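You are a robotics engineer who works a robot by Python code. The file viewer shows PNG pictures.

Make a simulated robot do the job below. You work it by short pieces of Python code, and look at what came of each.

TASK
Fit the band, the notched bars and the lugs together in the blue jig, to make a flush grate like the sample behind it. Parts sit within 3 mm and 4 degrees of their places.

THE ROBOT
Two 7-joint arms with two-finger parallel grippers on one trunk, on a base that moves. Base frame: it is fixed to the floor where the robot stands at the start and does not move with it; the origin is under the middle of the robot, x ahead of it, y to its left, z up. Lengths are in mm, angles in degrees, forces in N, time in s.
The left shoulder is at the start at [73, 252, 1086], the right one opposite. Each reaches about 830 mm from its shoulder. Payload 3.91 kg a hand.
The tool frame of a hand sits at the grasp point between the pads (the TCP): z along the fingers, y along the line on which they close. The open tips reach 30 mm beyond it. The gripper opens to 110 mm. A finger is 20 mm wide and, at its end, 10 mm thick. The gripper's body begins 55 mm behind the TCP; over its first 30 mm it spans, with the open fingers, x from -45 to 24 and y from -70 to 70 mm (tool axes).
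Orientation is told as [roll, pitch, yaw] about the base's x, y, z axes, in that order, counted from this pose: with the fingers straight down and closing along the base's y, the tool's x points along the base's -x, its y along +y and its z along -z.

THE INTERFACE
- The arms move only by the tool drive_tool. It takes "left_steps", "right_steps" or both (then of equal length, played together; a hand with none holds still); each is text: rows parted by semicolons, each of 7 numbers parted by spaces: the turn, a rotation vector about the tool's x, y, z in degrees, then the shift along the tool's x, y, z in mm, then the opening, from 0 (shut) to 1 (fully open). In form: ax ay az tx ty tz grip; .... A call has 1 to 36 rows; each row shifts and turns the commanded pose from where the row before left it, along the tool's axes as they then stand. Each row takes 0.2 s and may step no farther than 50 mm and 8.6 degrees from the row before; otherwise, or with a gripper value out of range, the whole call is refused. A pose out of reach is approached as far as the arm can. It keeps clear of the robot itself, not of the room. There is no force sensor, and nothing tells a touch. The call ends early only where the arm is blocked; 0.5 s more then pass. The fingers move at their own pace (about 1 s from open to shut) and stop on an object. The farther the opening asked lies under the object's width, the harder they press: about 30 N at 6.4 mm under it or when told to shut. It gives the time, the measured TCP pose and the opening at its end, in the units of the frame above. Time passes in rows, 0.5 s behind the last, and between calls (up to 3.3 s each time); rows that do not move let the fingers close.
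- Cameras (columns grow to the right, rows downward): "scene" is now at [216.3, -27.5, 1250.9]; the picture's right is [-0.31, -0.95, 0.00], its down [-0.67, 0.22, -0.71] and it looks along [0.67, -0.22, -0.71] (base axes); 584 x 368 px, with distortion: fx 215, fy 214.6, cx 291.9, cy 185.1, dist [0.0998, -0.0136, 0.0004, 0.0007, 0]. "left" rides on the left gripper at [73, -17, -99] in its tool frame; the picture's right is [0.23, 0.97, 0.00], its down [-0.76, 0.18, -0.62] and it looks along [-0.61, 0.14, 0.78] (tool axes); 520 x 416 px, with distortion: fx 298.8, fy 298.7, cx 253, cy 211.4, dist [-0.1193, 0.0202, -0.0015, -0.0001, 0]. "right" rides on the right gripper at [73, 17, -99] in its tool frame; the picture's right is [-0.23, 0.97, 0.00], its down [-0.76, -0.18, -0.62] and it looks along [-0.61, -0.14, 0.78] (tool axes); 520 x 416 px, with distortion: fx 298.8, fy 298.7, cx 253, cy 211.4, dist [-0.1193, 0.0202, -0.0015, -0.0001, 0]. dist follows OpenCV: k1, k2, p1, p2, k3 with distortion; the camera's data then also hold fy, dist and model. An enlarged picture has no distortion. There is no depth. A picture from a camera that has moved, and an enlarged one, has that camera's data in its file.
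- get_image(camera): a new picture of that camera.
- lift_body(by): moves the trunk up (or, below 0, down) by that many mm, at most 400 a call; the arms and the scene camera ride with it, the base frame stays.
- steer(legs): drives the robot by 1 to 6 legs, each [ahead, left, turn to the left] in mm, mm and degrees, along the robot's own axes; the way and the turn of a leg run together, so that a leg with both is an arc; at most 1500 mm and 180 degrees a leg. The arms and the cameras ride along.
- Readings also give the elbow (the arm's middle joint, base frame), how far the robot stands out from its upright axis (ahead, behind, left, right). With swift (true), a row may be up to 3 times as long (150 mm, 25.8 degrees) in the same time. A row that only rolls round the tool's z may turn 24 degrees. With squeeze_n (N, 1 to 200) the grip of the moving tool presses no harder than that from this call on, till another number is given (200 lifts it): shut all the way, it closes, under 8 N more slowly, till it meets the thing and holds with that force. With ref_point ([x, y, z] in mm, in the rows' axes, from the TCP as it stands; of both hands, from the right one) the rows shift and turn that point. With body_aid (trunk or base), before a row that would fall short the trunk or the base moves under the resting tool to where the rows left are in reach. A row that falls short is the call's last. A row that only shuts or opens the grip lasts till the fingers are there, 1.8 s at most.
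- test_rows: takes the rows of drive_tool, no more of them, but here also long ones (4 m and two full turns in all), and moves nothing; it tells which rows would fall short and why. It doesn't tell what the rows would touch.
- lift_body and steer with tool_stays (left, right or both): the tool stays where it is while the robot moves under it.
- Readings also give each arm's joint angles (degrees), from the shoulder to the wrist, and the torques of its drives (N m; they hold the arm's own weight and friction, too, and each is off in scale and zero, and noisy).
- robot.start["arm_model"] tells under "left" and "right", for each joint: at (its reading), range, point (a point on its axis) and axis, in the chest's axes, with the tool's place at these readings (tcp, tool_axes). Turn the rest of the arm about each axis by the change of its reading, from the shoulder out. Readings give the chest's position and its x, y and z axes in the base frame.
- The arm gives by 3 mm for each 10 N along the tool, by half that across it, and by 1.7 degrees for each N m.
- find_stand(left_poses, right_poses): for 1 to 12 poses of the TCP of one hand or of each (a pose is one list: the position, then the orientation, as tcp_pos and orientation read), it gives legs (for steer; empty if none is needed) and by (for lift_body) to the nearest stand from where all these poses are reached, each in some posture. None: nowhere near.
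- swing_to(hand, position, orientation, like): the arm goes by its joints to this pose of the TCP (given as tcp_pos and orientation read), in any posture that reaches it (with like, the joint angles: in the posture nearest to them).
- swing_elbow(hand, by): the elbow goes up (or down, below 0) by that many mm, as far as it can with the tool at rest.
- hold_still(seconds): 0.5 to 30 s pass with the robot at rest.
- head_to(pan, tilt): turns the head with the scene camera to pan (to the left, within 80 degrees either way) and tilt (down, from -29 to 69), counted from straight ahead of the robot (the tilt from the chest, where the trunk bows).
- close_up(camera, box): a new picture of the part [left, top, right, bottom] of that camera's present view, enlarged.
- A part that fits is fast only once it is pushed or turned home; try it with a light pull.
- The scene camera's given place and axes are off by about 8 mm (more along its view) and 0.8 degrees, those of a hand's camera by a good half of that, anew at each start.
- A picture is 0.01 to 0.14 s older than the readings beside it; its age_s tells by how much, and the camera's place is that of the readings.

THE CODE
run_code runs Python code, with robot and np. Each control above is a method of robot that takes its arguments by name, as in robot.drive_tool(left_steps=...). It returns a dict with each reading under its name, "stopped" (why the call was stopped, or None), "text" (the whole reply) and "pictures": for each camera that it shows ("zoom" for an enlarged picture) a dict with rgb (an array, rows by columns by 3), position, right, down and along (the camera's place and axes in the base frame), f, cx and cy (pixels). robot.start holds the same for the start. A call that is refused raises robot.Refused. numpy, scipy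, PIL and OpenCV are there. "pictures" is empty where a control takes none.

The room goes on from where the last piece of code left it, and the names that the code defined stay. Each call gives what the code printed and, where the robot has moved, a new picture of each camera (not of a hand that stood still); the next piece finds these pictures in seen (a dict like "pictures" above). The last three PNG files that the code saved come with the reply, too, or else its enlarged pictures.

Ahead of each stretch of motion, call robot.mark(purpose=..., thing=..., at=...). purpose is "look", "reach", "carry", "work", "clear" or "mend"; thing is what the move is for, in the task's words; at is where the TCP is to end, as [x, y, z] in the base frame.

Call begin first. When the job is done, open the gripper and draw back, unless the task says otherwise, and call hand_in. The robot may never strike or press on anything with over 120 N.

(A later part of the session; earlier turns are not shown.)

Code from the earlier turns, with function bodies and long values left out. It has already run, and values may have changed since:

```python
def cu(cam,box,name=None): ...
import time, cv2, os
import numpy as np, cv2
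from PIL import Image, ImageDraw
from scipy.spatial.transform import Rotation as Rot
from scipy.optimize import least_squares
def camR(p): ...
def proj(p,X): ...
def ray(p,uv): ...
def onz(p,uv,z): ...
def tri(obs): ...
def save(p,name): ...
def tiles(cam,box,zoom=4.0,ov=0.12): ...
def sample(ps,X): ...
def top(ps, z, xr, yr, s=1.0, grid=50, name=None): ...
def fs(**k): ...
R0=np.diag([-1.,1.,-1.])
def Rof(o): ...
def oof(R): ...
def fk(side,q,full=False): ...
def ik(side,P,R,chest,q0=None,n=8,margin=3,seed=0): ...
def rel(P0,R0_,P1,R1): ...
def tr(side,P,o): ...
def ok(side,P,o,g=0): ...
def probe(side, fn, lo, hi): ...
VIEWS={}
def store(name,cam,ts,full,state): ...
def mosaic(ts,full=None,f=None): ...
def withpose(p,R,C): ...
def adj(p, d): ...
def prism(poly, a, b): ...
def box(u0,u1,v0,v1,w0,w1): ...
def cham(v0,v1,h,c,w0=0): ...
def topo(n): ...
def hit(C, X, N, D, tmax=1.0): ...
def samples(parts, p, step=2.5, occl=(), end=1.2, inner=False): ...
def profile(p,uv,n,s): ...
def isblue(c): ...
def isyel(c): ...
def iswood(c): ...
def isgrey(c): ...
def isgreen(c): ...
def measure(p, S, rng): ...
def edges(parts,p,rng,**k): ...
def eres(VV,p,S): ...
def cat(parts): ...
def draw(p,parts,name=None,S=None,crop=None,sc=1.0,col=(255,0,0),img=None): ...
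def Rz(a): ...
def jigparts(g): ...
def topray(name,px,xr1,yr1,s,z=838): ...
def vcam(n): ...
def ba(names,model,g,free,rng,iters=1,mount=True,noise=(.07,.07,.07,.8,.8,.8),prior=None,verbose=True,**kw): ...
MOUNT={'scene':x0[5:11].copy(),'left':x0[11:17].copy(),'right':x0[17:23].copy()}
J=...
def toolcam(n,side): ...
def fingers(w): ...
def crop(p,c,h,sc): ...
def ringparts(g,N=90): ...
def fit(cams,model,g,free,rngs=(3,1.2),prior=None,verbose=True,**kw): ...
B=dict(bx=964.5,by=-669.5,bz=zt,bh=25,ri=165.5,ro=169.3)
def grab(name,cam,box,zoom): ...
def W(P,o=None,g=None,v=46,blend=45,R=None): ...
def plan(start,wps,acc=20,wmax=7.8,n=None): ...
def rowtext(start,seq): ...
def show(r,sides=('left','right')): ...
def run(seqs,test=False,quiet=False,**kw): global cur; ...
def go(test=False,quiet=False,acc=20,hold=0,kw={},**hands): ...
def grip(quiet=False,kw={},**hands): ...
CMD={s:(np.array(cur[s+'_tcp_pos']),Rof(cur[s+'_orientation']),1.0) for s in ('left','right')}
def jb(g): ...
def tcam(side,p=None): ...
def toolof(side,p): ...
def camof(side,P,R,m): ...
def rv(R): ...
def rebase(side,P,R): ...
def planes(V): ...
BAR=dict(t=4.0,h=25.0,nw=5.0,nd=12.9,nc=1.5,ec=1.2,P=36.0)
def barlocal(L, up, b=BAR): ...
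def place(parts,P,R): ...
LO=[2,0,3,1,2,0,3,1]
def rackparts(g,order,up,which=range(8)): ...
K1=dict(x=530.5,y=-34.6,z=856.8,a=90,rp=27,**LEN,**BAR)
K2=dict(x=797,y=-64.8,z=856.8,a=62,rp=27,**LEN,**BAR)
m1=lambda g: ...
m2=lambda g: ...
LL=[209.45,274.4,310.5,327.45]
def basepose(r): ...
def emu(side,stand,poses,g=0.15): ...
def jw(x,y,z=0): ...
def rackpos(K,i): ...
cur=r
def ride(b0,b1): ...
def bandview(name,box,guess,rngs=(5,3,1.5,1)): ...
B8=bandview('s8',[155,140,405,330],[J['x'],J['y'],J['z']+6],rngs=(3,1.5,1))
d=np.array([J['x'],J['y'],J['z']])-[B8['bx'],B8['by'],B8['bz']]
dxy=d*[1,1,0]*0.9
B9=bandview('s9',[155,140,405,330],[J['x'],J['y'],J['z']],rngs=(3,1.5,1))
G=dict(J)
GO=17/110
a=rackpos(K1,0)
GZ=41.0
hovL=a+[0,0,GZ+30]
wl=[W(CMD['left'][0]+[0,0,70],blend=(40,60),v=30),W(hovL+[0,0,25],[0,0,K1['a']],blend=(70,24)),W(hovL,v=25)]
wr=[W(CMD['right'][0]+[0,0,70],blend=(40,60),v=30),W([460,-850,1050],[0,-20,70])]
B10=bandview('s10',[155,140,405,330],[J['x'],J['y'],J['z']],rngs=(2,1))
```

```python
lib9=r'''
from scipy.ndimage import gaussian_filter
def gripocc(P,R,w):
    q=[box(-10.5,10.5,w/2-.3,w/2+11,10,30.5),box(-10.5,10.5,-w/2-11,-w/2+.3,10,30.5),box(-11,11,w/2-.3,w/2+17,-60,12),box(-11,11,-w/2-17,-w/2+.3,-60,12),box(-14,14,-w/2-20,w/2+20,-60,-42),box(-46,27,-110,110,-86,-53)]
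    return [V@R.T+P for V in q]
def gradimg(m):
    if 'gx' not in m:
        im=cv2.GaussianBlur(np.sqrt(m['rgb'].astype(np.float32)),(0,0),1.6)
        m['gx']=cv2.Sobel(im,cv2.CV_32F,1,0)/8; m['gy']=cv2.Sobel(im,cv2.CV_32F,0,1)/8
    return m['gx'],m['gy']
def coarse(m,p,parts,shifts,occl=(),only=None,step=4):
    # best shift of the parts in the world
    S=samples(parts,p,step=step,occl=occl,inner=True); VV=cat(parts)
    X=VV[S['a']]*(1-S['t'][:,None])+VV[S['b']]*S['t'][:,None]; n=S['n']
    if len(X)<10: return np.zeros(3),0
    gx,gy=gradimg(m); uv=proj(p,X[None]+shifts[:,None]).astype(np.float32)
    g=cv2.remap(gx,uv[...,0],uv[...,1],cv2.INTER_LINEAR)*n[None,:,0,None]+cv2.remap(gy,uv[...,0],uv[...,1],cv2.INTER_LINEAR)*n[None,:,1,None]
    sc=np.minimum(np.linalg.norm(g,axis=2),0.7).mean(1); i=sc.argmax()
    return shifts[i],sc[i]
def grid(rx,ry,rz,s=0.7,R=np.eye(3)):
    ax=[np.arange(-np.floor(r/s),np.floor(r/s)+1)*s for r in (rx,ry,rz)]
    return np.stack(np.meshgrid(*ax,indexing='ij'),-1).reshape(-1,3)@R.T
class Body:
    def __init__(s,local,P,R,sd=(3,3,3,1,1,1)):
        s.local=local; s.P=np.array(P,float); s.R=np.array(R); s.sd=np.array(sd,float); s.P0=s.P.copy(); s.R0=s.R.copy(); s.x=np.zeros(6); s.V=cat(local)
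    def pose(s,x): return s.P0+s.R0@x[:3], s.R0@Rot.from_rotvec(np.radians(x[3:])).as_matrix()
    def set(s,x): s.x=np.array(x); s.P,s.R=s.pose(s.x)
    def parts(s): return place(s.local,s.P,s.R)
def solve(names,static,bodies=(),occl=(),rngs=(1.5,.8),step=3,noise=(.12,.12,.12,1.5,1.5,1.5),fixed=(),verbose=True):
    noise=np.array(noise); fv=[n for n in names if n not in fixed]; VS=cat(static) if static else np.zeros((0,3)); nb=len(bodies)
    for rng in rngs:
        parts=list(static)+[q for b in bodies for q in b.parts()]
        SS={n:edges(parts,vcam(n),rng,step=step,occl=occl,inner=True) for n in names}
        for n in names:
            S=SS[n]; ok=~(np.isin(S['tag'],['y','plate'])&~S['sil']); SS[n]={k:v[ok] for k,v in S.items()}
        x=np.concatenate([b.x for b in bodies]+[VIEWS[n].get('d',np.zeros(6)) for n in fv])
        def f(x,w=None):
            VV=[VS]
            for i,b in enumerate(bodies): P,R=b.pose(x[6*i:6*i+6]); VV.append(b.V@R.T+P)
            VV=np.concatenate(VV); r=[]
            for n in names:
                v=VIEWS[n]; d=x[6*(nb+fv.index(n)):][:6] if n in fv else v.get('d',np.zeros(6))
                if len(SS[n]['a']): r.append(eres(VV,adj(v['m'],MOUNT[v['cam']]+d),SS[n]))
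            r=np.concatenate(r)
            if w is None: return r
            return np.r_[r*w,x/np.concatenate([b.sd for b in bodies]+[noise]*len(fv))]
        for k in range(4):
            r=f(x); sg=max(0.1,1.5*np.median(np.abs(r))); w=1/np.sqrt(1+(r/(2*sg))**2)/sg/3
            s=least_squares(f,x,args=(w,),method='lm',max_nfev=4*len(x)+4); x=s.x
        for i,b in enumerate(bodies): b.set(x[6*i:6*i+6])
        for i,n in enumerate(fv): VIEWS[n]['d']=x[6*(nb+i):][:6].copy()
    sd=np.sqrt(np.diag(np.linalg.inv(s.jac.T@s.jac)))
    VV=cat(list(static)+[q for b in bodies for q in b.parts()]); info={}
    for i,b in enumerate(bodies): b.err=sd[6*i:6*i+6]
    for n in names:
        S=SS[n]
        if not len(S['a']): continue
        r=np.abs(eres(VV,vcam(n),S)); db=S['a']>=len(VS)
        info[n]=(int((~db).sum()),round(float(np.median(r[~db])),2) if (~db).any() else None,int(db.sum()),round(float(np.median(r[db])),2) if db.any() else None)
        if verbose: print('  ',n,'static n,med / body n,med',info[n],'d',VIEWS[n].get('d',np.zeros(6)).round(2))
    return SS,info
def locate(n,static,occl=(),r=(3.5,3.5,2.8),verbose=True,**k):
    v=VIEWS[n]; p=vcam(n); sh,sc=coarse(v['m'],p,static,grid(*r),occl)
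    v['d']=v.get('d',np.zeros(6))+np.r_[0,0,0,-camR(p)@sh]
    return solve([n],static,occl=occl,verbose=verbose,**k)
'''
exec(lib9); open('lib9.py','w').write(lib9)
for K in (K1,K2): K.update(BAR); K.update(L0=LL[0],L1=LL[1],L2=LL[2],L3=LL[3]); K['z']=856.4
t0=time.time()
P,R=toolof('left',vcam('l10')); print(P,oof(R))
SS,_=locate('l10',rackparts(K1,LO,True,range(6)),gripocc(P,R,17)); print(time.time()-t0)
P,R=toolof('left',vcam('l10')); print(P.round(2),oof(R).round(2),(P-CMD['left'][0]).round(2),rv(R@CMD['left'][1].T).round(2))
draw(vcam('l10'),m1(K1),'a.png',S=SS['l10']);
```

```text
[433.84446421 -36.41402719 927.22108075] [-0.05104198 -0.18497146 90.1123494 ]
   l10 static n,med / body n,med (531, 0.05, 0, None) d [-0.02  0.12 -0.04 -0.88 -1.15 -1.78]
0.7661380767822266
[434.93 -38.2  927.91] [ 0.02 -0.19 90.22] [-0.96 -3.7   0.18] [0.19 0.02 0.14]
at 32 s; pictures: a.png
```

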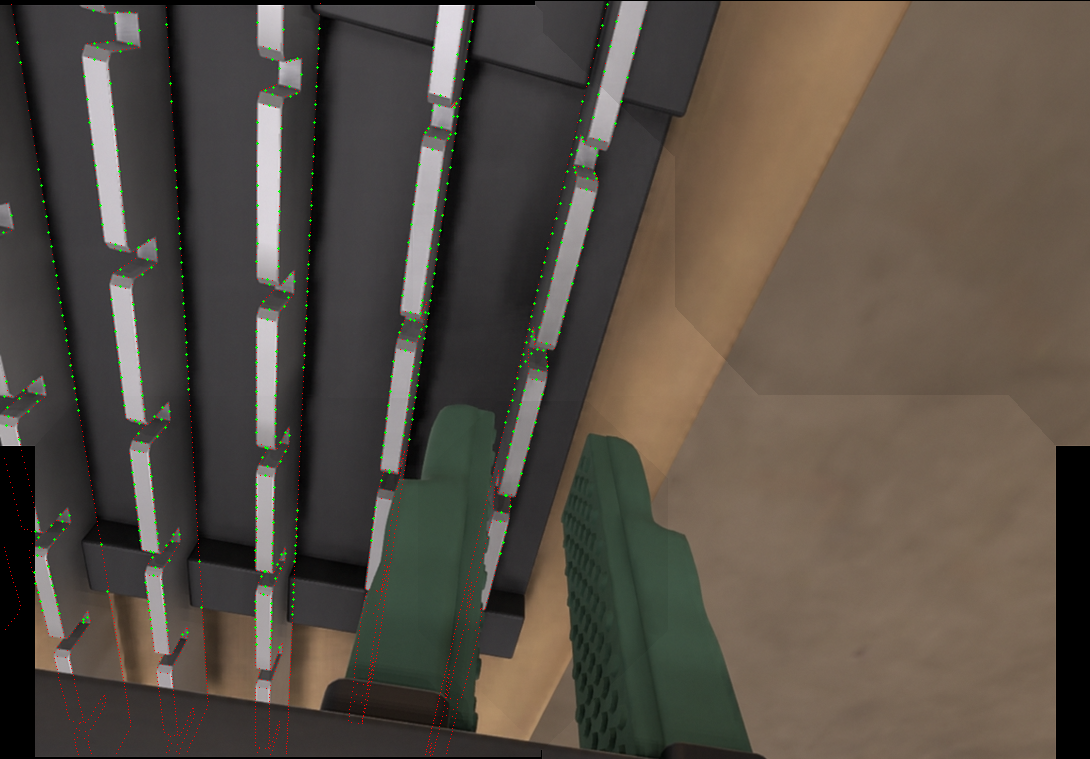

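```python
rebase('left',P,R)
NV=[11]
def snap(cam,box=None,zoom=None):
    n='%s%d'%(cam[0],NV[0]); NV[0]+=1
    grab(n,cam,box or [60,0,460,285],zoom or 2.6); return n
def where(static,side='left',verbose=True,box=None,**k):
    n=snap(side,box); P,R=toolof(side,vcam(n))
    SS,info=locate(n,static,gripocc(P,R,cur[side+'_opening']),verbose=verbose,**k)
    P,R=toolof(side,vcam(n))
    print('  tool',P.round(2),oof(R).round(2),'vs cmd',(P-CMD[side][0]).round(2),rv(R@CMD[side][1].T).round(2))
    return n,P,R,SS[n]
gp=rackpos(K1,0)+[0,0,GZ]
robot.mark(purpose='reach',thing='notched bar',at=[float(x) for x in gp])
r=go(left=[W(gp,[0,0,K1['a']],v=20)])
n,P,R,S=where(rackparts(K1,LO,True,range(6)))
draw(vcam(n),m1(K1),'a.png',S=S);
```

```text
left [435.5, -34.7, 899.2] [0.0, -0.2, 90.2] open 16.8 | vs cmd [-0.4 -0.2  1.8] [0.2  0.   0.12] q [121.5, 92.9, -91.0, 122.5, 89.8, -90.1, 119.3] tq [6.67, -1.53, 8.04, -0.72, -0.05, 0.35, -0.01]
   l11 static n,med / body n,med (378, 0.05, 0, None) d [-0.    0.09  0.06  1.12 -0.64 -1.61]
  tool [435.26 -34.01 898.16] [-0.02 -0.16 90.19] vs cmd [-0.63  0.5   0.76] [ 0.16 -0.02  0.12]
at 33 s; pictures: scene, left, a.png
```

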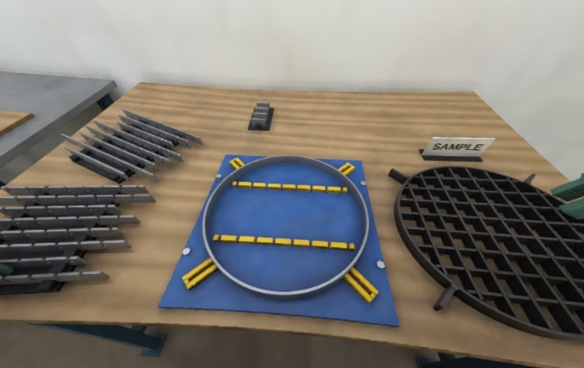

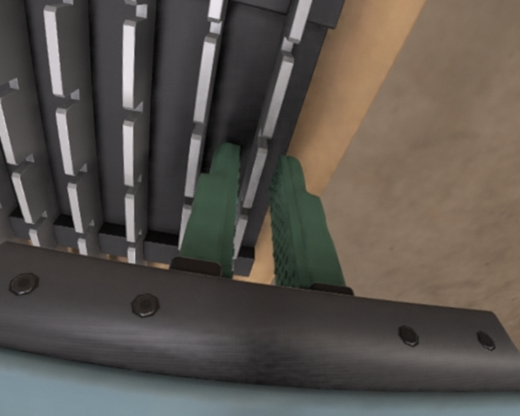

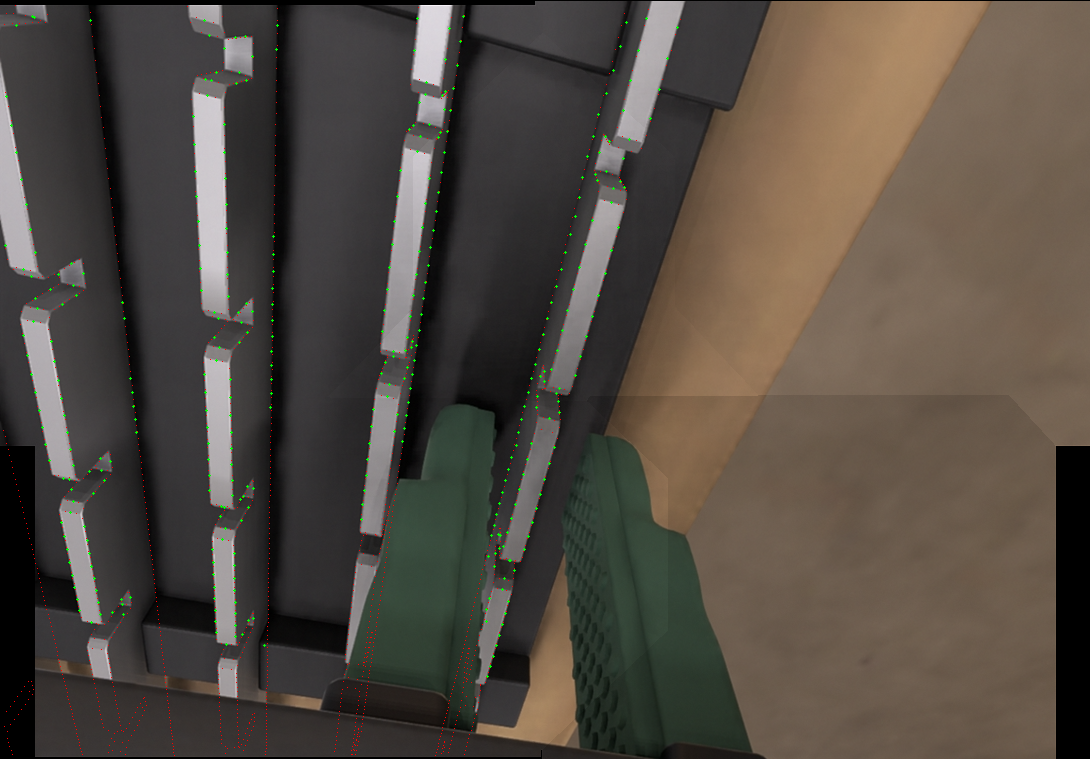

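```python
FL=np.diag([-1.,1.,-1.])  # bar axes in tool axes
def hold_from(P,R,Pb,Rb):
    t=R.T@(Pb-P); Rr=R.T@Rb; a=rv(FL.T@Rr)
    t[1]=0; return t,FL@Rot.from_rotvec(np.radians([0,a[1],0])).as_matrix()
def tool_for(Pb,Rb,H):
    R=Rb@H[1].T; return Pb-R@H[0],R
H=hold_from(P,R,rackpos(K1,0),Rz(K1['a'])); print(H[0])
rebase('left',P,R)
r=grip(left=0)
slotP,slotR=jw(0,-54),Rz(J['yaw'])
Pt,Rt=tool_for(slotP,slotR,H)
robot.mark(purpose='carry',thing='notched bar',at=[float(x) for x in Pt])
P0=CMD['left'][0]
wl=[W(P0+[0,0,30],v=16,blend=0),W(P0+[0,0,64],v=30,blend=(33,70)),W(Pt+[0,0,64],R=Rt,blend=(70,30)),W(Pt+[0,0,33],v=20)]
r=go(left=wl)
```

```text
[ 0.61411065  0.         41.75405057]
left [435.6, -34.5, 899.0] [0.0, 0.2, 90.1] open 3.8 | vs cmd [ 0.3 -0.5  0.8] [-0.36  0.02 -0.09] q [121.4, 93.0, -91.0, 122.3, 90.2, -89.8, 118.9] tq [6.62, -1.35, 8.35, -0.81, 0.07, 0.38, -0.08]
left [559.6, -544.5, 934.0] [-0.1, 0.2, -4.5] open 3.8 | vs cmd [2.9 1.3 2.4] [-0.07  0.37  0.18] q [124.8, 4.3, -89.7, 84.5, 94.4, -90.9, 75.3] tq [19.94, -0.38, 9.62, -0.94, 0.04, 0.26, -0.1]
at 38 s; pictures: scene, left
```

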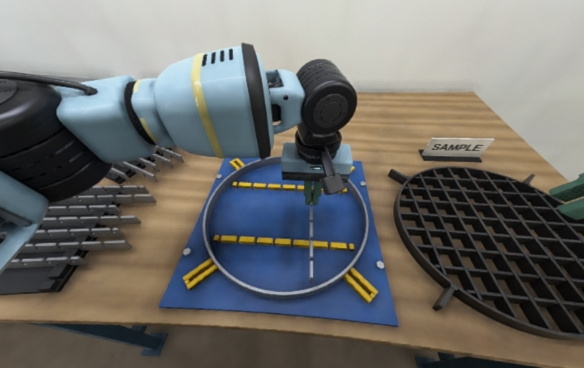

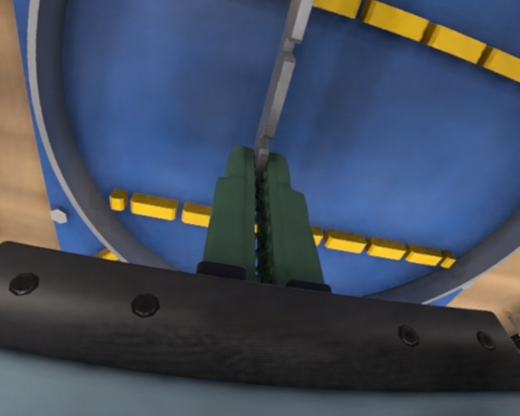

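```python
B.update(bx=B10['bx'],by=B10['by'])
PLACED=[]   # list of Body
def static(): return jigparts(J)+ringparts(B)+[q for b in PLACED for q in b.parts()]
def injig(P,R,up=True):
    Q=Rz(J['yaw']); p=Q.T@(P-jw(0,0)); Rl=Q.T@R
    a=oof(Rl@R0)[2]; k=np.round(a/90)*90
    return p, rv(Rz(-k)@Rl), k
def look(local,H,scene=True,side='left',sbox=None,r=(3,1.5,2.1),sd=(2,.7,1.5,.7,.8,.3)):
    st_=static()
    n,P,R,S=where(st_,side,box=[20,0,520,285],verbose=False,r=(4.2,4.2,3.5))
    occ=gripocc(P,R,cur[side+'_opening'])
    b=Body(local,P+R@H[0],R@H[1],sd)
    sh,sc=coarse(VIEWS[n]['m'],vcam(n),b.parts(),grid(*r,s=.5,R=b.R),occ,step=2); b.set(np.r_[b.R.T@sh,0,0,0])
    ns=[n]
    SS,info=solve(ns,st_,[b],occ,rngs=(1.2,),verbose=False,step=2.5)
    if scene:
        s=snap('scene',sbox or [185,150,390,315],4); ns.append(s)
        locate(s,st_,occ,verbose=False)
        SS,info=solve(ns,st_,[b],occ,rngs=(1.5,.8),step=2.5)
    P,R=toolof(side,vcam(n)); Hn=(R.T@(b.P-P),R.T@b.R)
    p,a,k=injig(b.P,b.R)
    print('  part in jig',p.round(2),'tilt',a.round(2),k,'err',b.err.round(2),'| in hand',Hn[0].round(2),rv(FL.T@Hn[1]).round(2))
    return b,P,R,Hn,ns,SS
loc=barlocal(LL[2],True)
t0=time.time()
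b,P,R,Hn,ns,SS=look(loc,H); print(time.time()-t0)
for i,n in enumerate(ns): draw(vcam(n),static()+b.parts(),'ab'[i]+'.png',S=SS[n],sc=1 if i==0 else 1.5)
```

```text
tool [ 558.76 -544.17  934.17] [-0.24  0.06 -4.4 ] vs cmd [2.11 1.67 2.58] [-0.22  0.24  0.28]
   l12 static n,med / body n,med (412, 0.04, 65, 0.07) d [-0.02  0.03  0.07 -1.52  0.47  0.31]
   s13 static n,med / body n,med (1099, 0.06, 131, 0.09) d [-0.01 -0.   -0.02 -0.02 -0.3   0.31]
  part in jig [  1.91 -52.36  35.8 ] tilt [-0.34 -0.23  0.3 ] 0.0 err [0.18 0.08 0.32 0.15 0.2  0.04] | in hand [ 0.51  0.03 41.5 ] [-0.12 -0.28  0.01]
16.99349284172058
at 38 s; pictures: a.png, b.png
```

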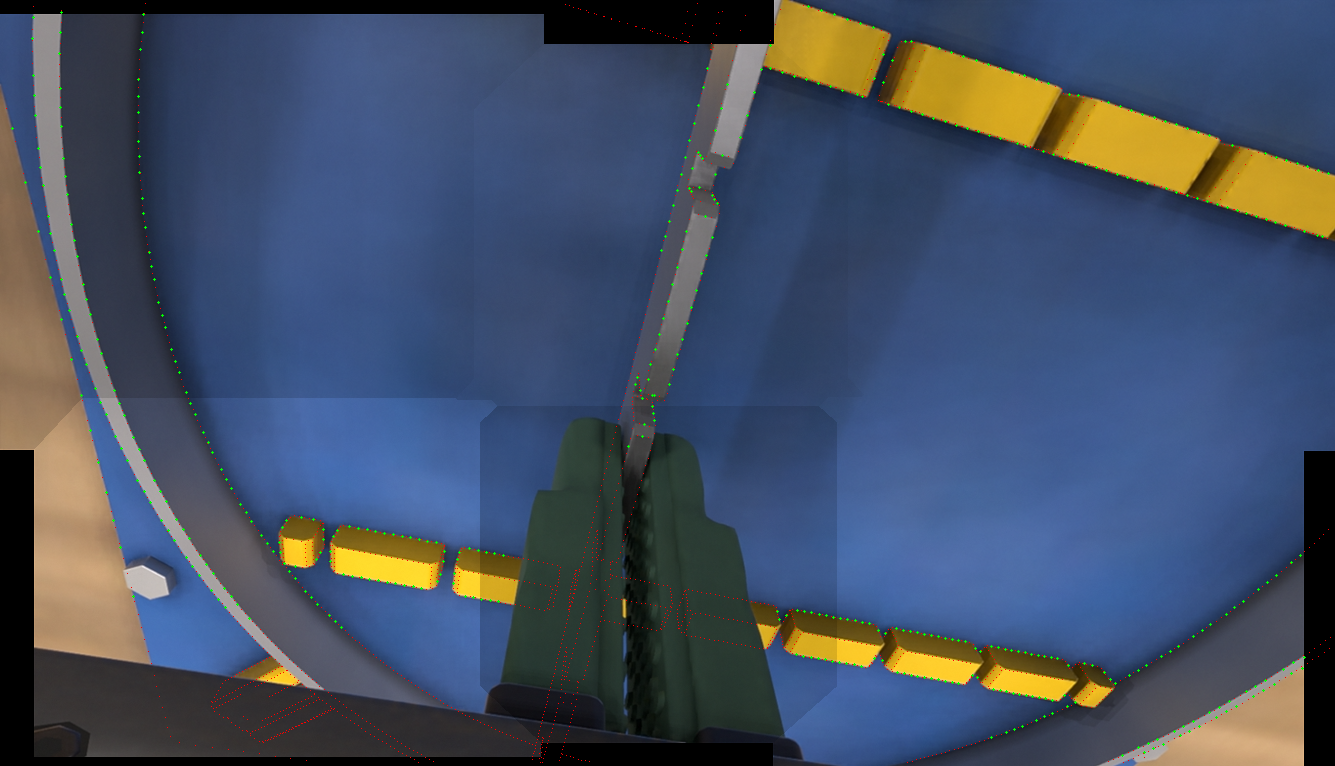

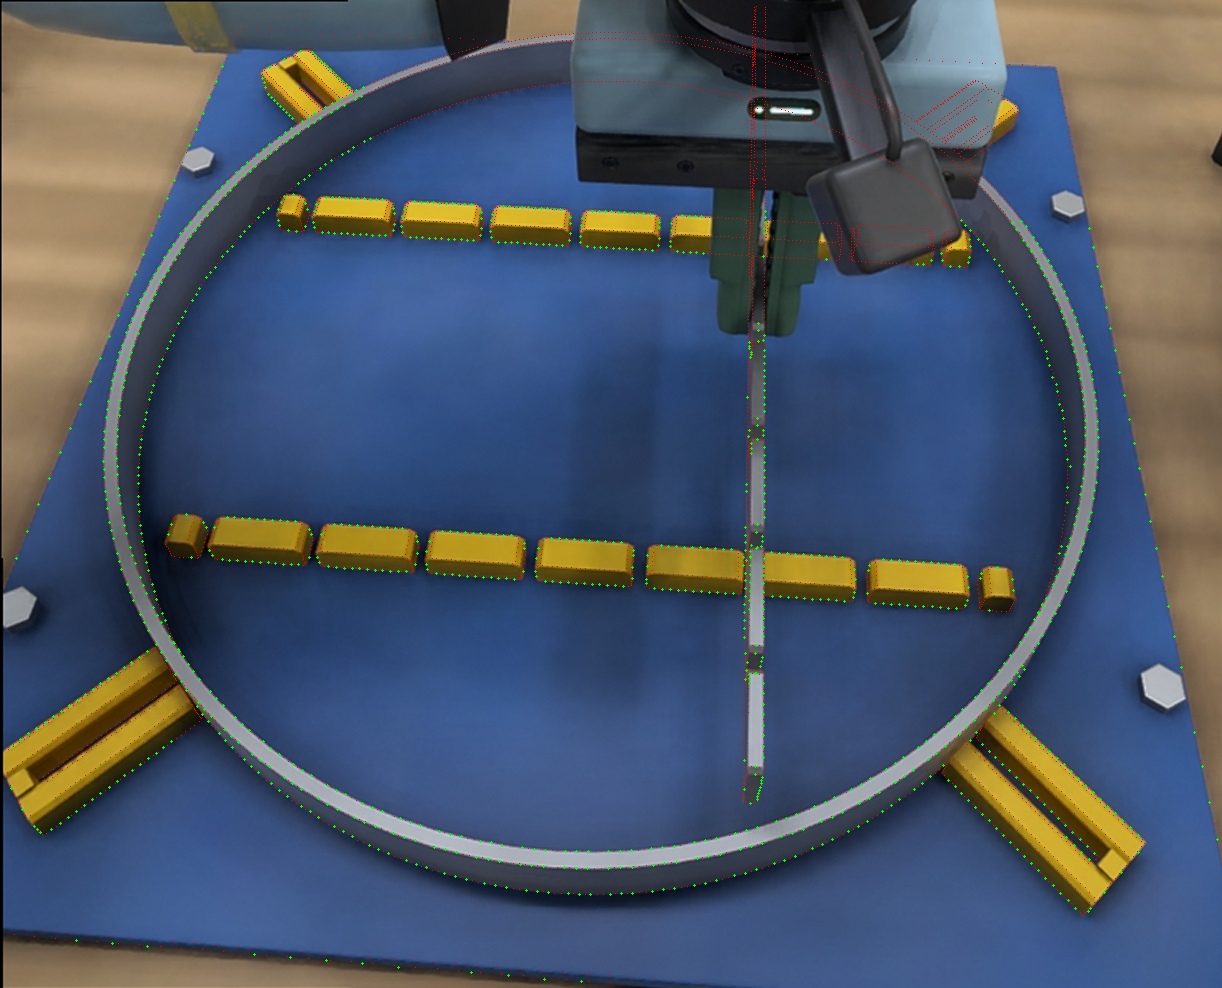

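```python
def err_of(P,R,side='left'): return P-CMD[side][0], rv(R@CMD[side][1].T)
def cmd_for(P,R,E): return P-E[0], Rot.from_rotvec(-np.radians(E[1])).as_matrix()@R
E={'rack':(np.array([0,0,0.]),np.zeros(3)),'jig':err_of(P,R)}
Hm=((H[0]+Hn[0])/2,H[1]); Hm[0][1]=0
Pt,Rt=cmd_for(*tool_for(slotP,slotR,Hm),E['jig'])
r=go(left=[W(Pt+[0,0,30],R=Rt,v=5,blend=1.5),W(Pt+[0,0,14],v=7)],acc=8)
b,P,R,Hn,ns,SS=look(loc,Hm)
```

```text
left [557.8, -548.4, 913.4] [-0.1, -0.3, -5.0] open 3.8 | vs cmd [ 3.3 -1.   3.5] [-0.32  0.09 -0.03] q [122.8, 4.2, -91.0, 85.5, 92.1, -89.2, 75.9] tq [20.07, -1.19, 9.57, -0.98, 0.0, 0.34, -0.03]
  tool [ 555.95 -546.03  912.33] [-0.2  -0.46 -4.89] vs cmd [1.45 1.41 2.41] [-0.43 -0.06  0.08]
   l14 static n,med / body n,med (305, 0.05, 69, 0.07) d [-0.    0.   -0.1   1.03  0.79 -0.76]
   s15 static n,med / body n,med (909, 0.05, 138, 0.06) d [ 0.    0.   -0.02 -0.02 -0.11  0.23]
  part in jig [ -0.4  -54.3   14.03] tilt [-0.2  -0.62 -0.14] -0.0 err [0.18 0.06 0.34 0.13 0.22 0.04] | in hand [ 0.55  0.09 41.46] [-0.01 -0.15  0.07]
at 39 s; pictures: scene, left, 525_zoom.png, 526_zoom.png, 527_zoom.png
```

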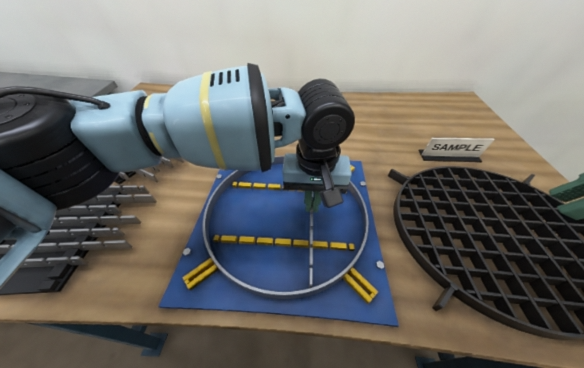

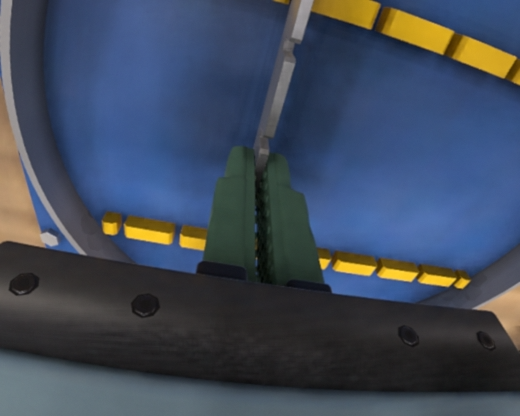

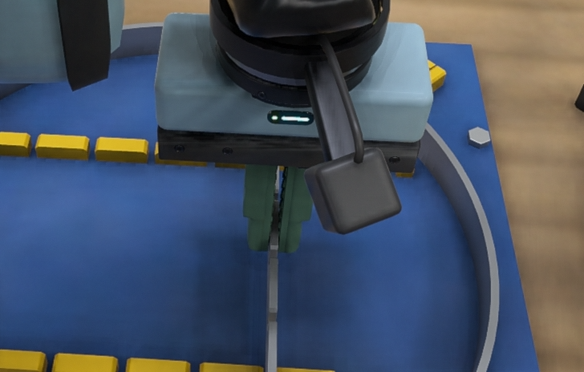

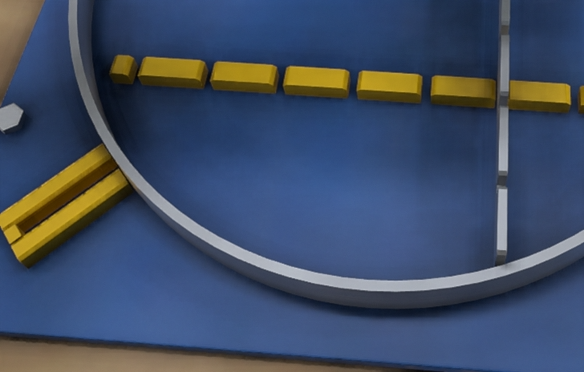

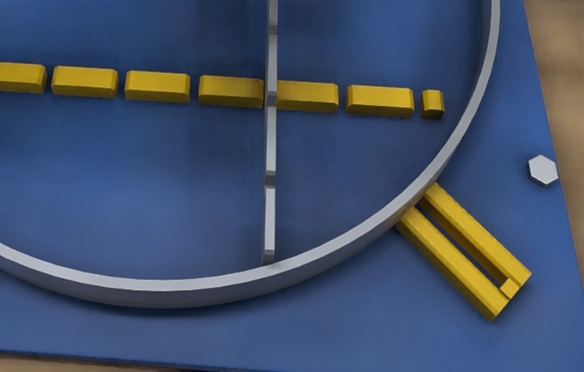

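```python
E2=err_of(P,R); E['jig']=(E2[0],(E['jig'][1]+E2[1])/2)
Pt,Rt=cmd_for(*tool_for(slotP,slotR,Hm),E['jig'])
r=go(left=[W(Pt+[0,0,-0.8],R=Rt,v=6)],acc=8)
b,P,R,Hn,ns,SS=look(loc,Hm)
```

```text
left [556.8, -547.4, 899.3] [-0.1, 0.2, -4.8] open 3.9 | vs cmd [ 1.6 -0.2  4. ] [-0.38  0.45  0.06] q [121.3, 4.2, -91.6, 85.1, 91.3, -88.5, 75.5] tq [19.39, -1.32, 8.96, -0.21, -0.24, 0.42, 0.1]
  tool [ 555.72 -545.8   898.51] [-0.19  0.16 -4.88] vs cmd [0.56 1.45 3.25] [-0.47  0.42 -0.01]
   l16 static n,med / body n,med (189, 0.06, 83, 0.07) d [-0.04 -0.12 -0.04 -0.44 -0.05 -0.26]
   s17 static n,med / body n,med (897, 0.06, 102, 0.07) d [ 0.02 -0.   -0.02  0.07 -0.06  0.28]
  part in jig [ -1.02 -54.01   0.16] tilt [-0.15 -0.06 -0.17] -0.0 err [0.17 0.07 0.34 0.15 0.23 0.05] | in hand [ 0.47  0.16 41.51] [ 0.04 -0.23  0.03]
at 40 s; pictures: scene, left, 538_zoom.png, 539_zoom.png, 540_zoom.png
```

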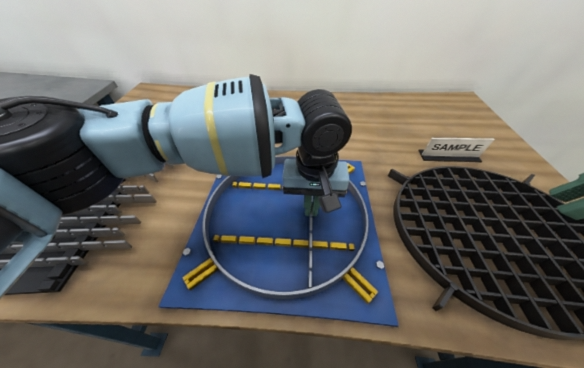

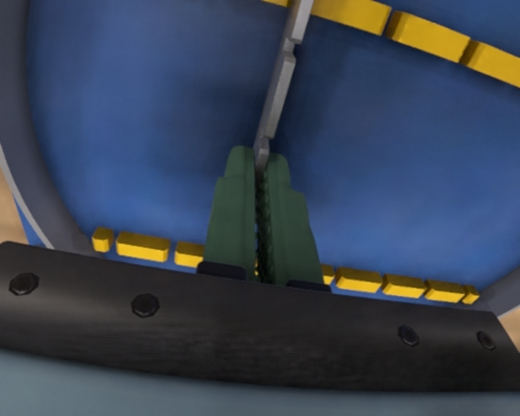

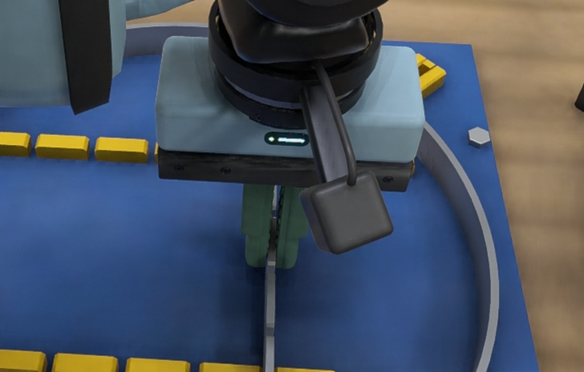

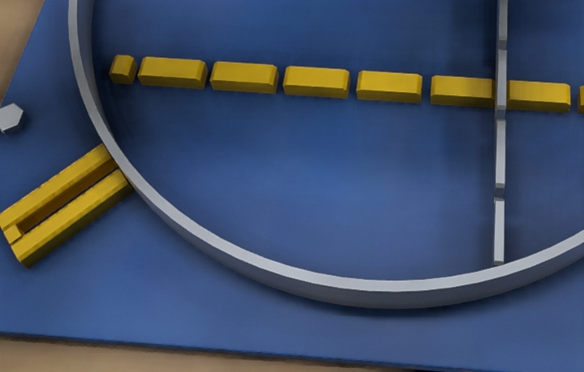

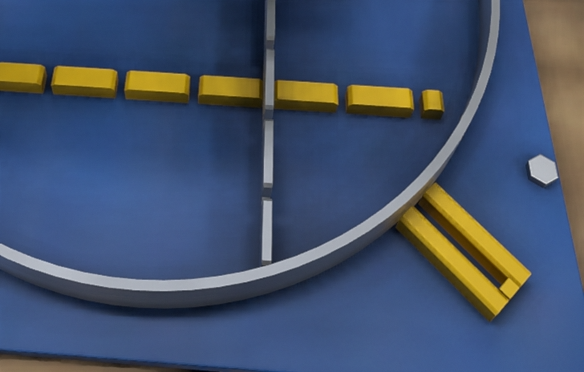

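```python
robot.mark(purpose='work',thing='notched bar',at=[float(x) for x in P+Rz(J['yaw'])@[1,0,0]])
r=go(left=[W(CMD['left'][0]+Rz(J['yaw'])@[1.1,0,0.5],v=3)],acc=8)
b,P,R,Hn,ns,SS=look(loc,Hm,scene=False)
```

```text
left [557.1, -546.3, 899.2] [-0.1, 0.2, -4.8] open 3.9 | vs cmd [0.8 1.  3.4] [-0.38  0.45  0.06] q [121.3, 4.1, -91.6, 84.9, 91.3, -88.5, 75.4] tq [19.6, -0.92, 8.83, -0.48, -0.28, 0.41, 0.08]
  tool [ 556.14 -545.76  898.3 ] [-0.17  0.21 -4.89] vs cmd [-0.12  1.58  2.54] [-0.46  0.47 -0.03]
  part in jig [ -0.77 -53.88  -0.27] tilt [-0.09  0.27 -0.09] -0.0 err [0.33 0.24 0.54 0.5  0.63 0.18] | in hand [ 0.59  0.21 41.73] [0.08 0.06 0.12]
at 40 s; pictures: scene, 547_zoom.png, 548_zoom.png, 549_zoom.png
```

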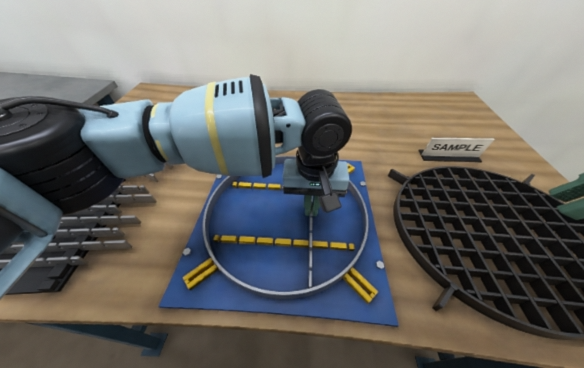

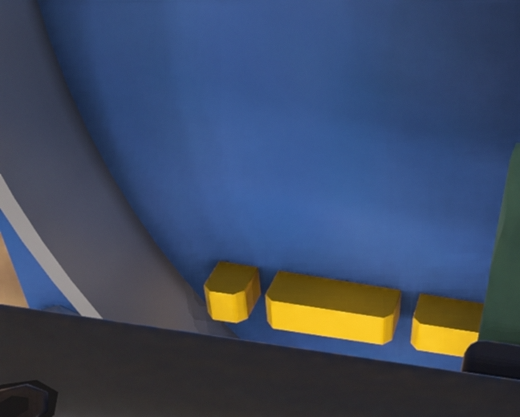

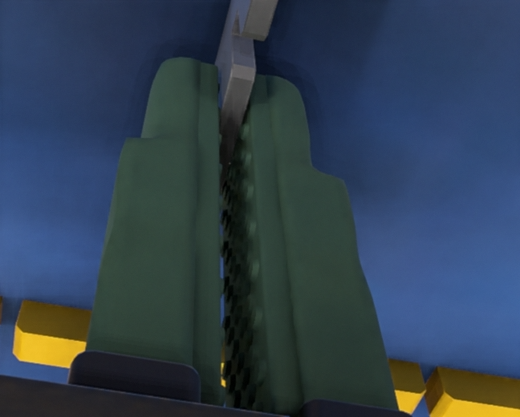

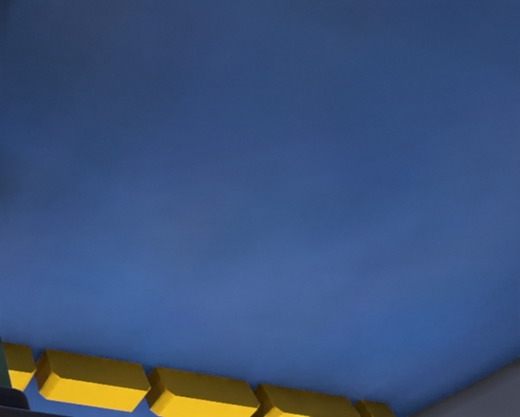

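```python
LOG=[]
def ideal(local,x,y,yaw=0):
    return Body(local,jw(x,y),Rz(J['yaw']+yaw))
def release(local,x,y,yaw=0):
    P0=CMD['left'][0]
    robot.mark(purpose='clear',thing='notched bar',at=[float(v) for v in P0+[0,0,45]])
    grip(left=GO,quiet=True); PLACED.append(ideal(local,x,y,yaw))
def fetch(K,order,up,i,left,yaw=None,key='rack'):
    Pb,Rb=rackpos(K,i),Rz(K['a'] if yaw is None else yaw)
    Pg,Rg=cmd_for(Pb+[0,0,GZ],Rb@FL,E[key]); P0=CMD['left'][0]
    robot.mark(purpose='reach',thing='notched bar',at=[float(v) for v in Pb+[0,0,GZ]])
    go(left=[W(P0+[0,0,50],v=28,blend=(29,70)),W(Pg+[0,0,54],R=Rg,blend=(70,30)),W(Pg,v=18)])
    st_=rackparts(K,order,up,[j for j in left if abs(j-i)<=5])
    n,P,R,S=where(st_,r=(4.2,4.2,3.5)); e=Rb.T@(P-Pb)-[0,0,GZ]; print('  grasp error along, across, up',e.round(2))
    E[key]=err_of(P,R); LOG.append((key,i,E[key]))
    if abs(e[1])>1.1 or abs(e[0])>3 or abs(e[2])>2.2:
        go(left=[W(CMD['left'][0]-Rb@e,v=4)],acc=8,quiet=True)
        n,P,R,S=where(st_); print('  grasp error along, across, up',(Rb.T@(P-Pb)-[0,0,GZ]).round(2))
    return hold_from(P,R,Pb,Rb)
def carry(H,x,y,yaw=0,key='jig',hov=32):
    grip(left=0,quiet=True); w=cur['left_opening']; assert 2.5<w<5, w
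    Pw,Rw=tool_for(jw(x,y),Rz(J['yaw']+yaw),H); Pt,Rt=cmd_for(Pw,Rw,E[key]); P0=CMD['left'][0]
    robot.mark(purpose='carry',thing='notched bar',at=[float(v) for v in Pw])
    go(left=[W(P0+[0,0,30],v=16,blend=0),W(P0+[0,0,64],v=30,blend=(33,70)),W(Pt+[0,0,64],R=Rt,blend=(70,30)),W(Pt+[0,0,hov],v=18)])
release(loc,-0.6,-54)
E['jig']=(np.array([1.8,1.5,2.5]),np.array([-.3,.2,.15]))
H=fetch(K1,LO,True,1,range(1,8))
loc=barlocal(LL[0],True)
carry(H,0,-126)
b,P,R,Hn,ns,SS=look(loc,H)
for i,n in enumerate(ns): draw(vcam(n),static()+b.parts(),'ab'[i]+'.png',S=SS[n],sc=.7 if i==0 else 1.2)
```

```text
left [463.5, -34.3, 898.7] [0.2, 0.1, 89.9] open 16.7 | vs cmd [0.6 0.2 1.3] [-0.1   0.2  -0.18] q [118.9, 88.1, -89.3, 117.3, 89.9, -89.6, 118.6] tq [8.44, -1.3, 8.79, -0.54, -0.03, 0.37, -0.02]
   l19 static n,med / body n,med (378, 0.06, 0, None) d [ 0.    0.08 -0.03 -0.03 -0.04 -0.95]
  tool [463.11 -34.57 897.98] [ 0.24  0.17 89.96] vs cmd [ 0.25 -0.11  0.58] [-0.17  0.24 -0.11]
  grasp error along, across, up [-0.11 -0.25  0.58]
left [547.2, -618.7, 930.2] [0.1, 0.1, -4.6] open 3.5 | vs cmd [-1.2  0.4  2.3] [-0.21  0.12  0.23] q [124.3, -8.5, -87.3, 72.3, 92.5, -93.2, 76.0] tq [19.09, -0.86, 8.64, -0.63, -0.04, 0.34, 0.01]
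  tool [ 547.92 -617.76  930.32] [ 0.02 -0.07 -4.53] vs cmd [-0.46  1.29  2.4 ] [-0.3  -0.04  0.3 ]
   l20 static n,med / body n,med (538, 0.07, 85, 0.06) d [-0.22  0.05 -0.13  0.07  0.33 -0.57]
   s21 static n,med / body n,med (1271, 0.07, 93, 0.06) d [-0.03 -0.06  0.01  0.58 -0.4   0.51]
  part in jig [  -2.04 -126.24   32.54] tilt [ 0.1  -0.01  0.26] 0.0 err [0.15 0.09 0.29 0.15 0.25 0.07] | in hand [-0.26  0.13 40.97] [0.09 0.06 0.11]
at 50 s; pictures: scene, left, a.png, b.png
```

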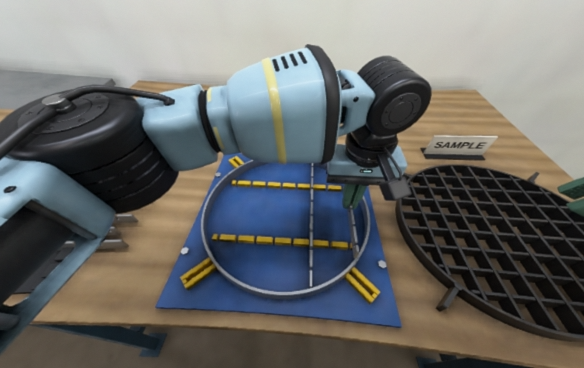

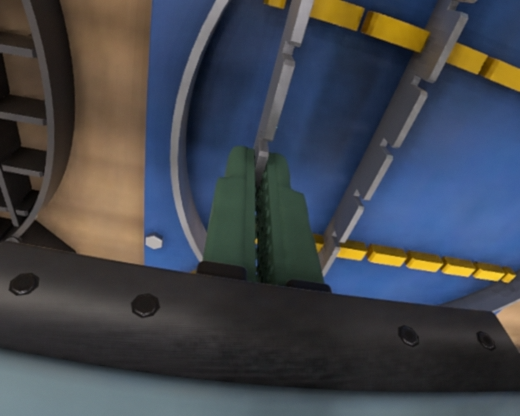

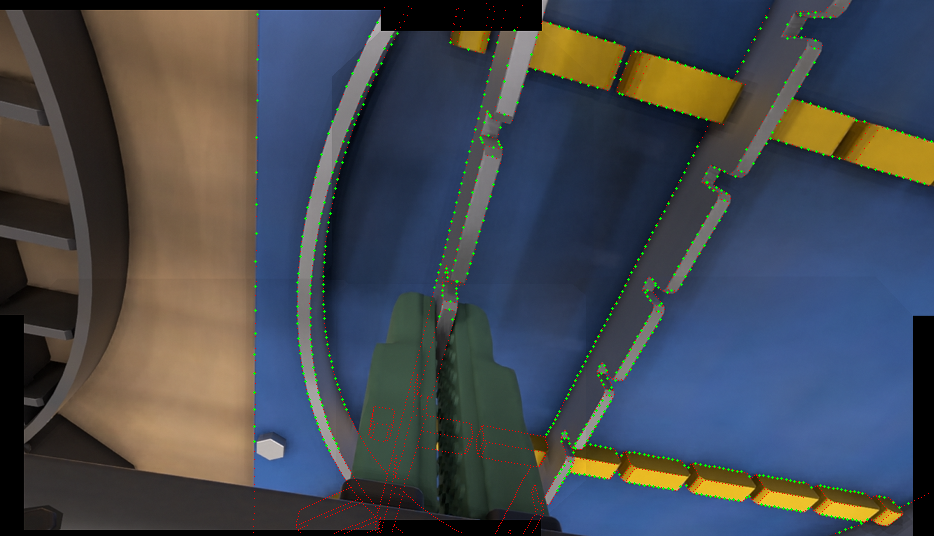

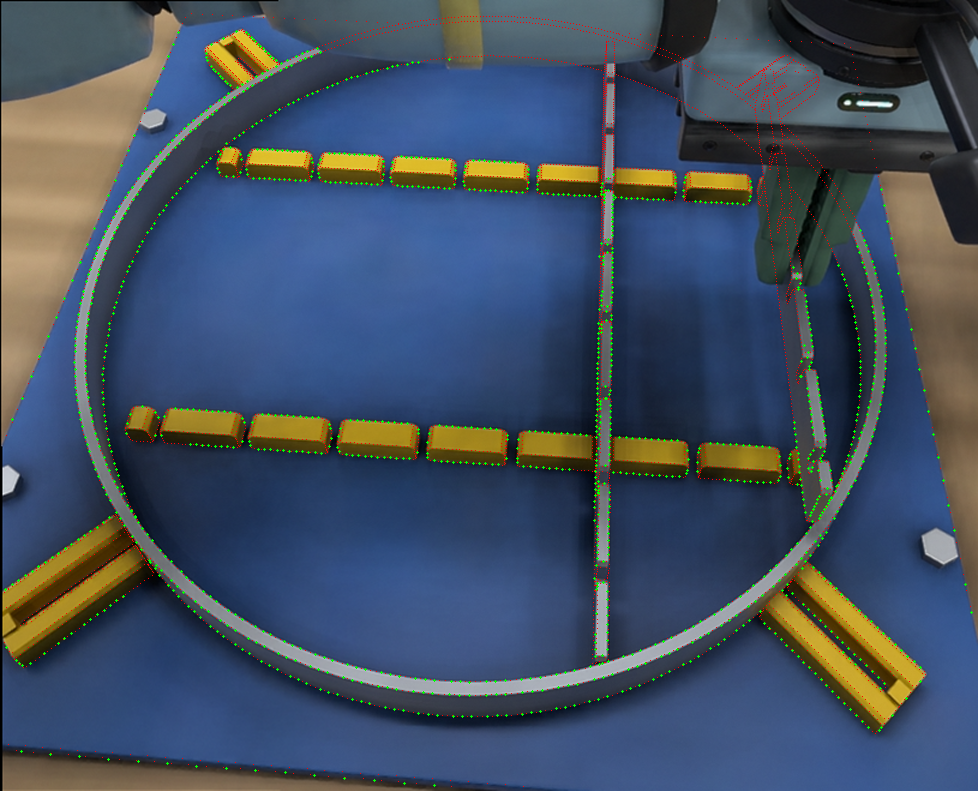

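```python
def insert(local,H,Hn,P,R,x,y,yaw=0,key='jig',bias=(0,0),scene=True,down=-0.6,sbox=None):
    E[key]=err_of(P,R); LOG.append((key,(x,y),E[key]))
    Hm=((H[0]+Hn[0])/2,H[1]); Hm[0][1]=Hn[0][1]/2
    Pt,Rt=cmd_for(*tool_for(jw(x+bias[0],y+bias[1]),Rz(J['yaw']+yaw),Hm),E[key])
    inw=Rz(J['yaw'])@(-np.array([x,y,0])/126*0.4)
    go(left=[W(Pt+inw+[0,0,29],R=Rt,v=4,blend=1.2),W(Pt+inw+[0,0,20],v=6,blend=0),W(Pt+[0,0,13],v=7,blend=0),W(Pt+[0,0,down],v=7)],acc=8)
    return look(local,Hm,scene=scene,sbox=sbox)+(Hm,)
b,P,R,Hn,ns,SS,Hm=insert(loc,H,Hn,P,R,0,-126,bias=(0.3,0))
```

```text
left [550.2, -619.2, 910.6] [-0.1, -0.5, -4.9] open 3.5 | vs cmd [-0.7 -0.3 15.5] [-0.46 -0.7   0.08] q [122.1, -8.5, -88.4, 71.9, 90.3, -91.5, 75.0] tq [7.28, -1.74, 0.74, -1.52, -0.31, 0.79, -0.09]
  tool [ 550.71 -617.76  910.  ] [-0.2  -0.64 -5.  ] vs cmd [-0.21  1.19 14.9 ] [-0.58 -0.83 -0.02]
   l22 static n,med / body n,med (418, 0.08, 83, 0.09) d [-0.12 -0.01 -0.   -0.19  0.45 -0.49]
   s23 static n,med / body n,med (1148, 0.07, 58, 0.43) d [-0.02 -0.07  0.01  0.68 -0.3   0.38]
  part in jig [   1.44 -126.02    9.65] tilt [-0.21 -1.38  0.21] 0.0 err [0.19 0.11 0.4  0.2  0.44 0.1 ] | in hand [-0.5   0.29 43.53] [-0.   -0.74  0.53]
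at 52 s; pictures: scene, left, 585_zoom.png, 586_zoom.png, 587_zoom.png
```

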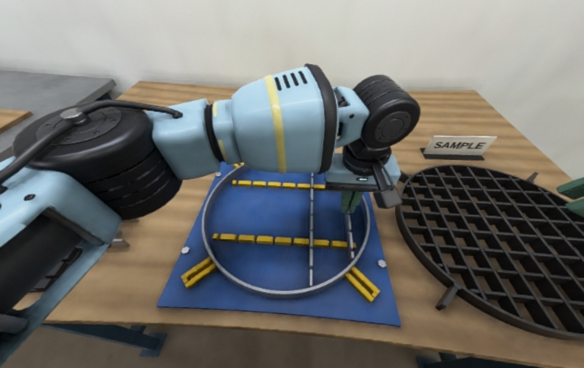

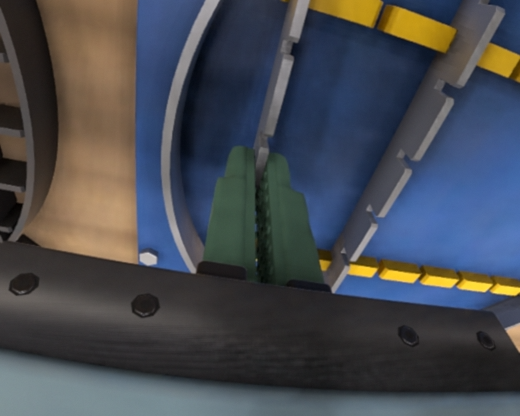

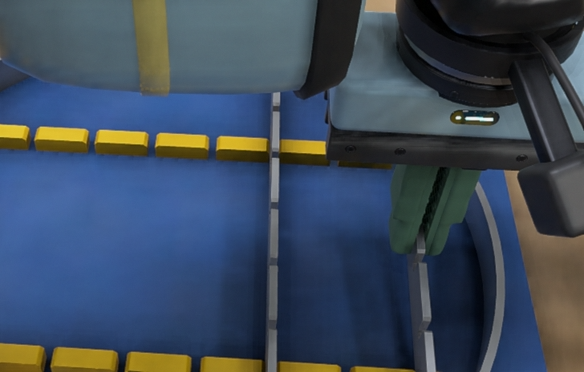

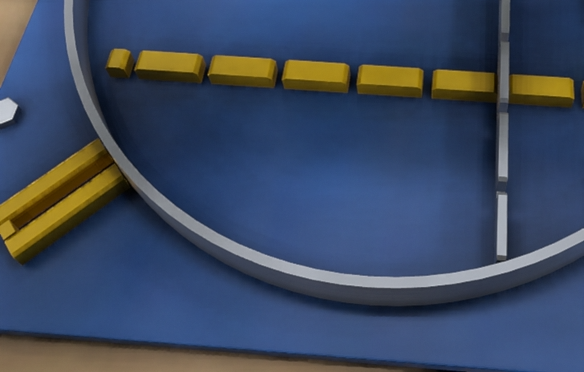

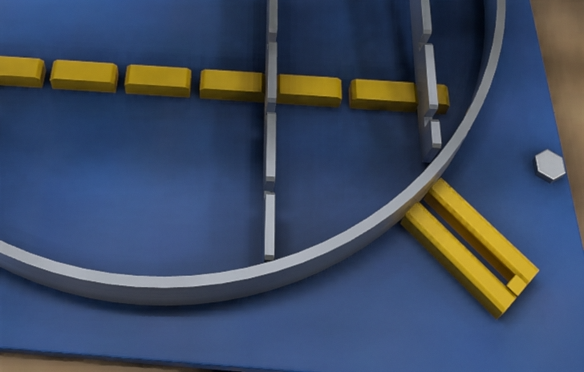

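```python
p=cu('scene',[320,215,385,280]); Image.fromarray(p['rgb']).resize((1168,744),Image.BICUBIC).save('a.png')
draw(vcam(ns[0]),static()+b.parts(),'b.png',S=SS[ns[0]],sc=1.3,crop=[300,0,1100,760])
p=cu('left',[240,0,360,96]); Image.fromarray(p['rgb']).resize((1040,832),Image.BICUBIC).save('c.png')
print(cur['text'])
```

```text
time: 51.6
left_tcp_pos: [550.2, -619.2, 910.6]
left_orientation: [-0.1, -0.5, -4.9]
left_opening: 3.5
left_joint angles: [122.1, -8.5, -88.4, 71.9, 90.3, -91.5, 75.0]
left_joint torques: [7.28, -1.74, 0.74, -1.52, -0.31, 0.79, -0.09]
left_elbow: [465.8, -319.4, 1089.9]
right_tcp_pos: [458.9, -848.8, 1050.6]
right_orientation: [-0.4, -19.6, 69.9]
right_opening: 16.7
right_joint angles: [110.5, 82.7, -50.3, 122.5, 114.1, -97.3, -24.1]
right_joint torques: [7.76, 3.32, 6.88, -1.16, 0.13, 0.35, -0.02]
right_elbow: [216.6, -1073.0, 1091.1]
left joints allow a turn about the tool's z of: [240.0, -100.0]
trunk travel left (down, up): [-350.0, 164.0]
robot x, y, heading: [70.9, -496.3, 0.6]
stands out: [524.0, 308.0, 315.0, 649.0]
chest position: [127.4, -497.1, 1093.8]
chest axes: [[0.8587, 0.0063, -0.5124], [-0.0077, 1.0, -0.0006], [0.5124, 0.0045, 0.8588]]
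head pan, tilt: [0.0, 47.9]
at 52 s; pictures: a.png, b.png, c.png
```

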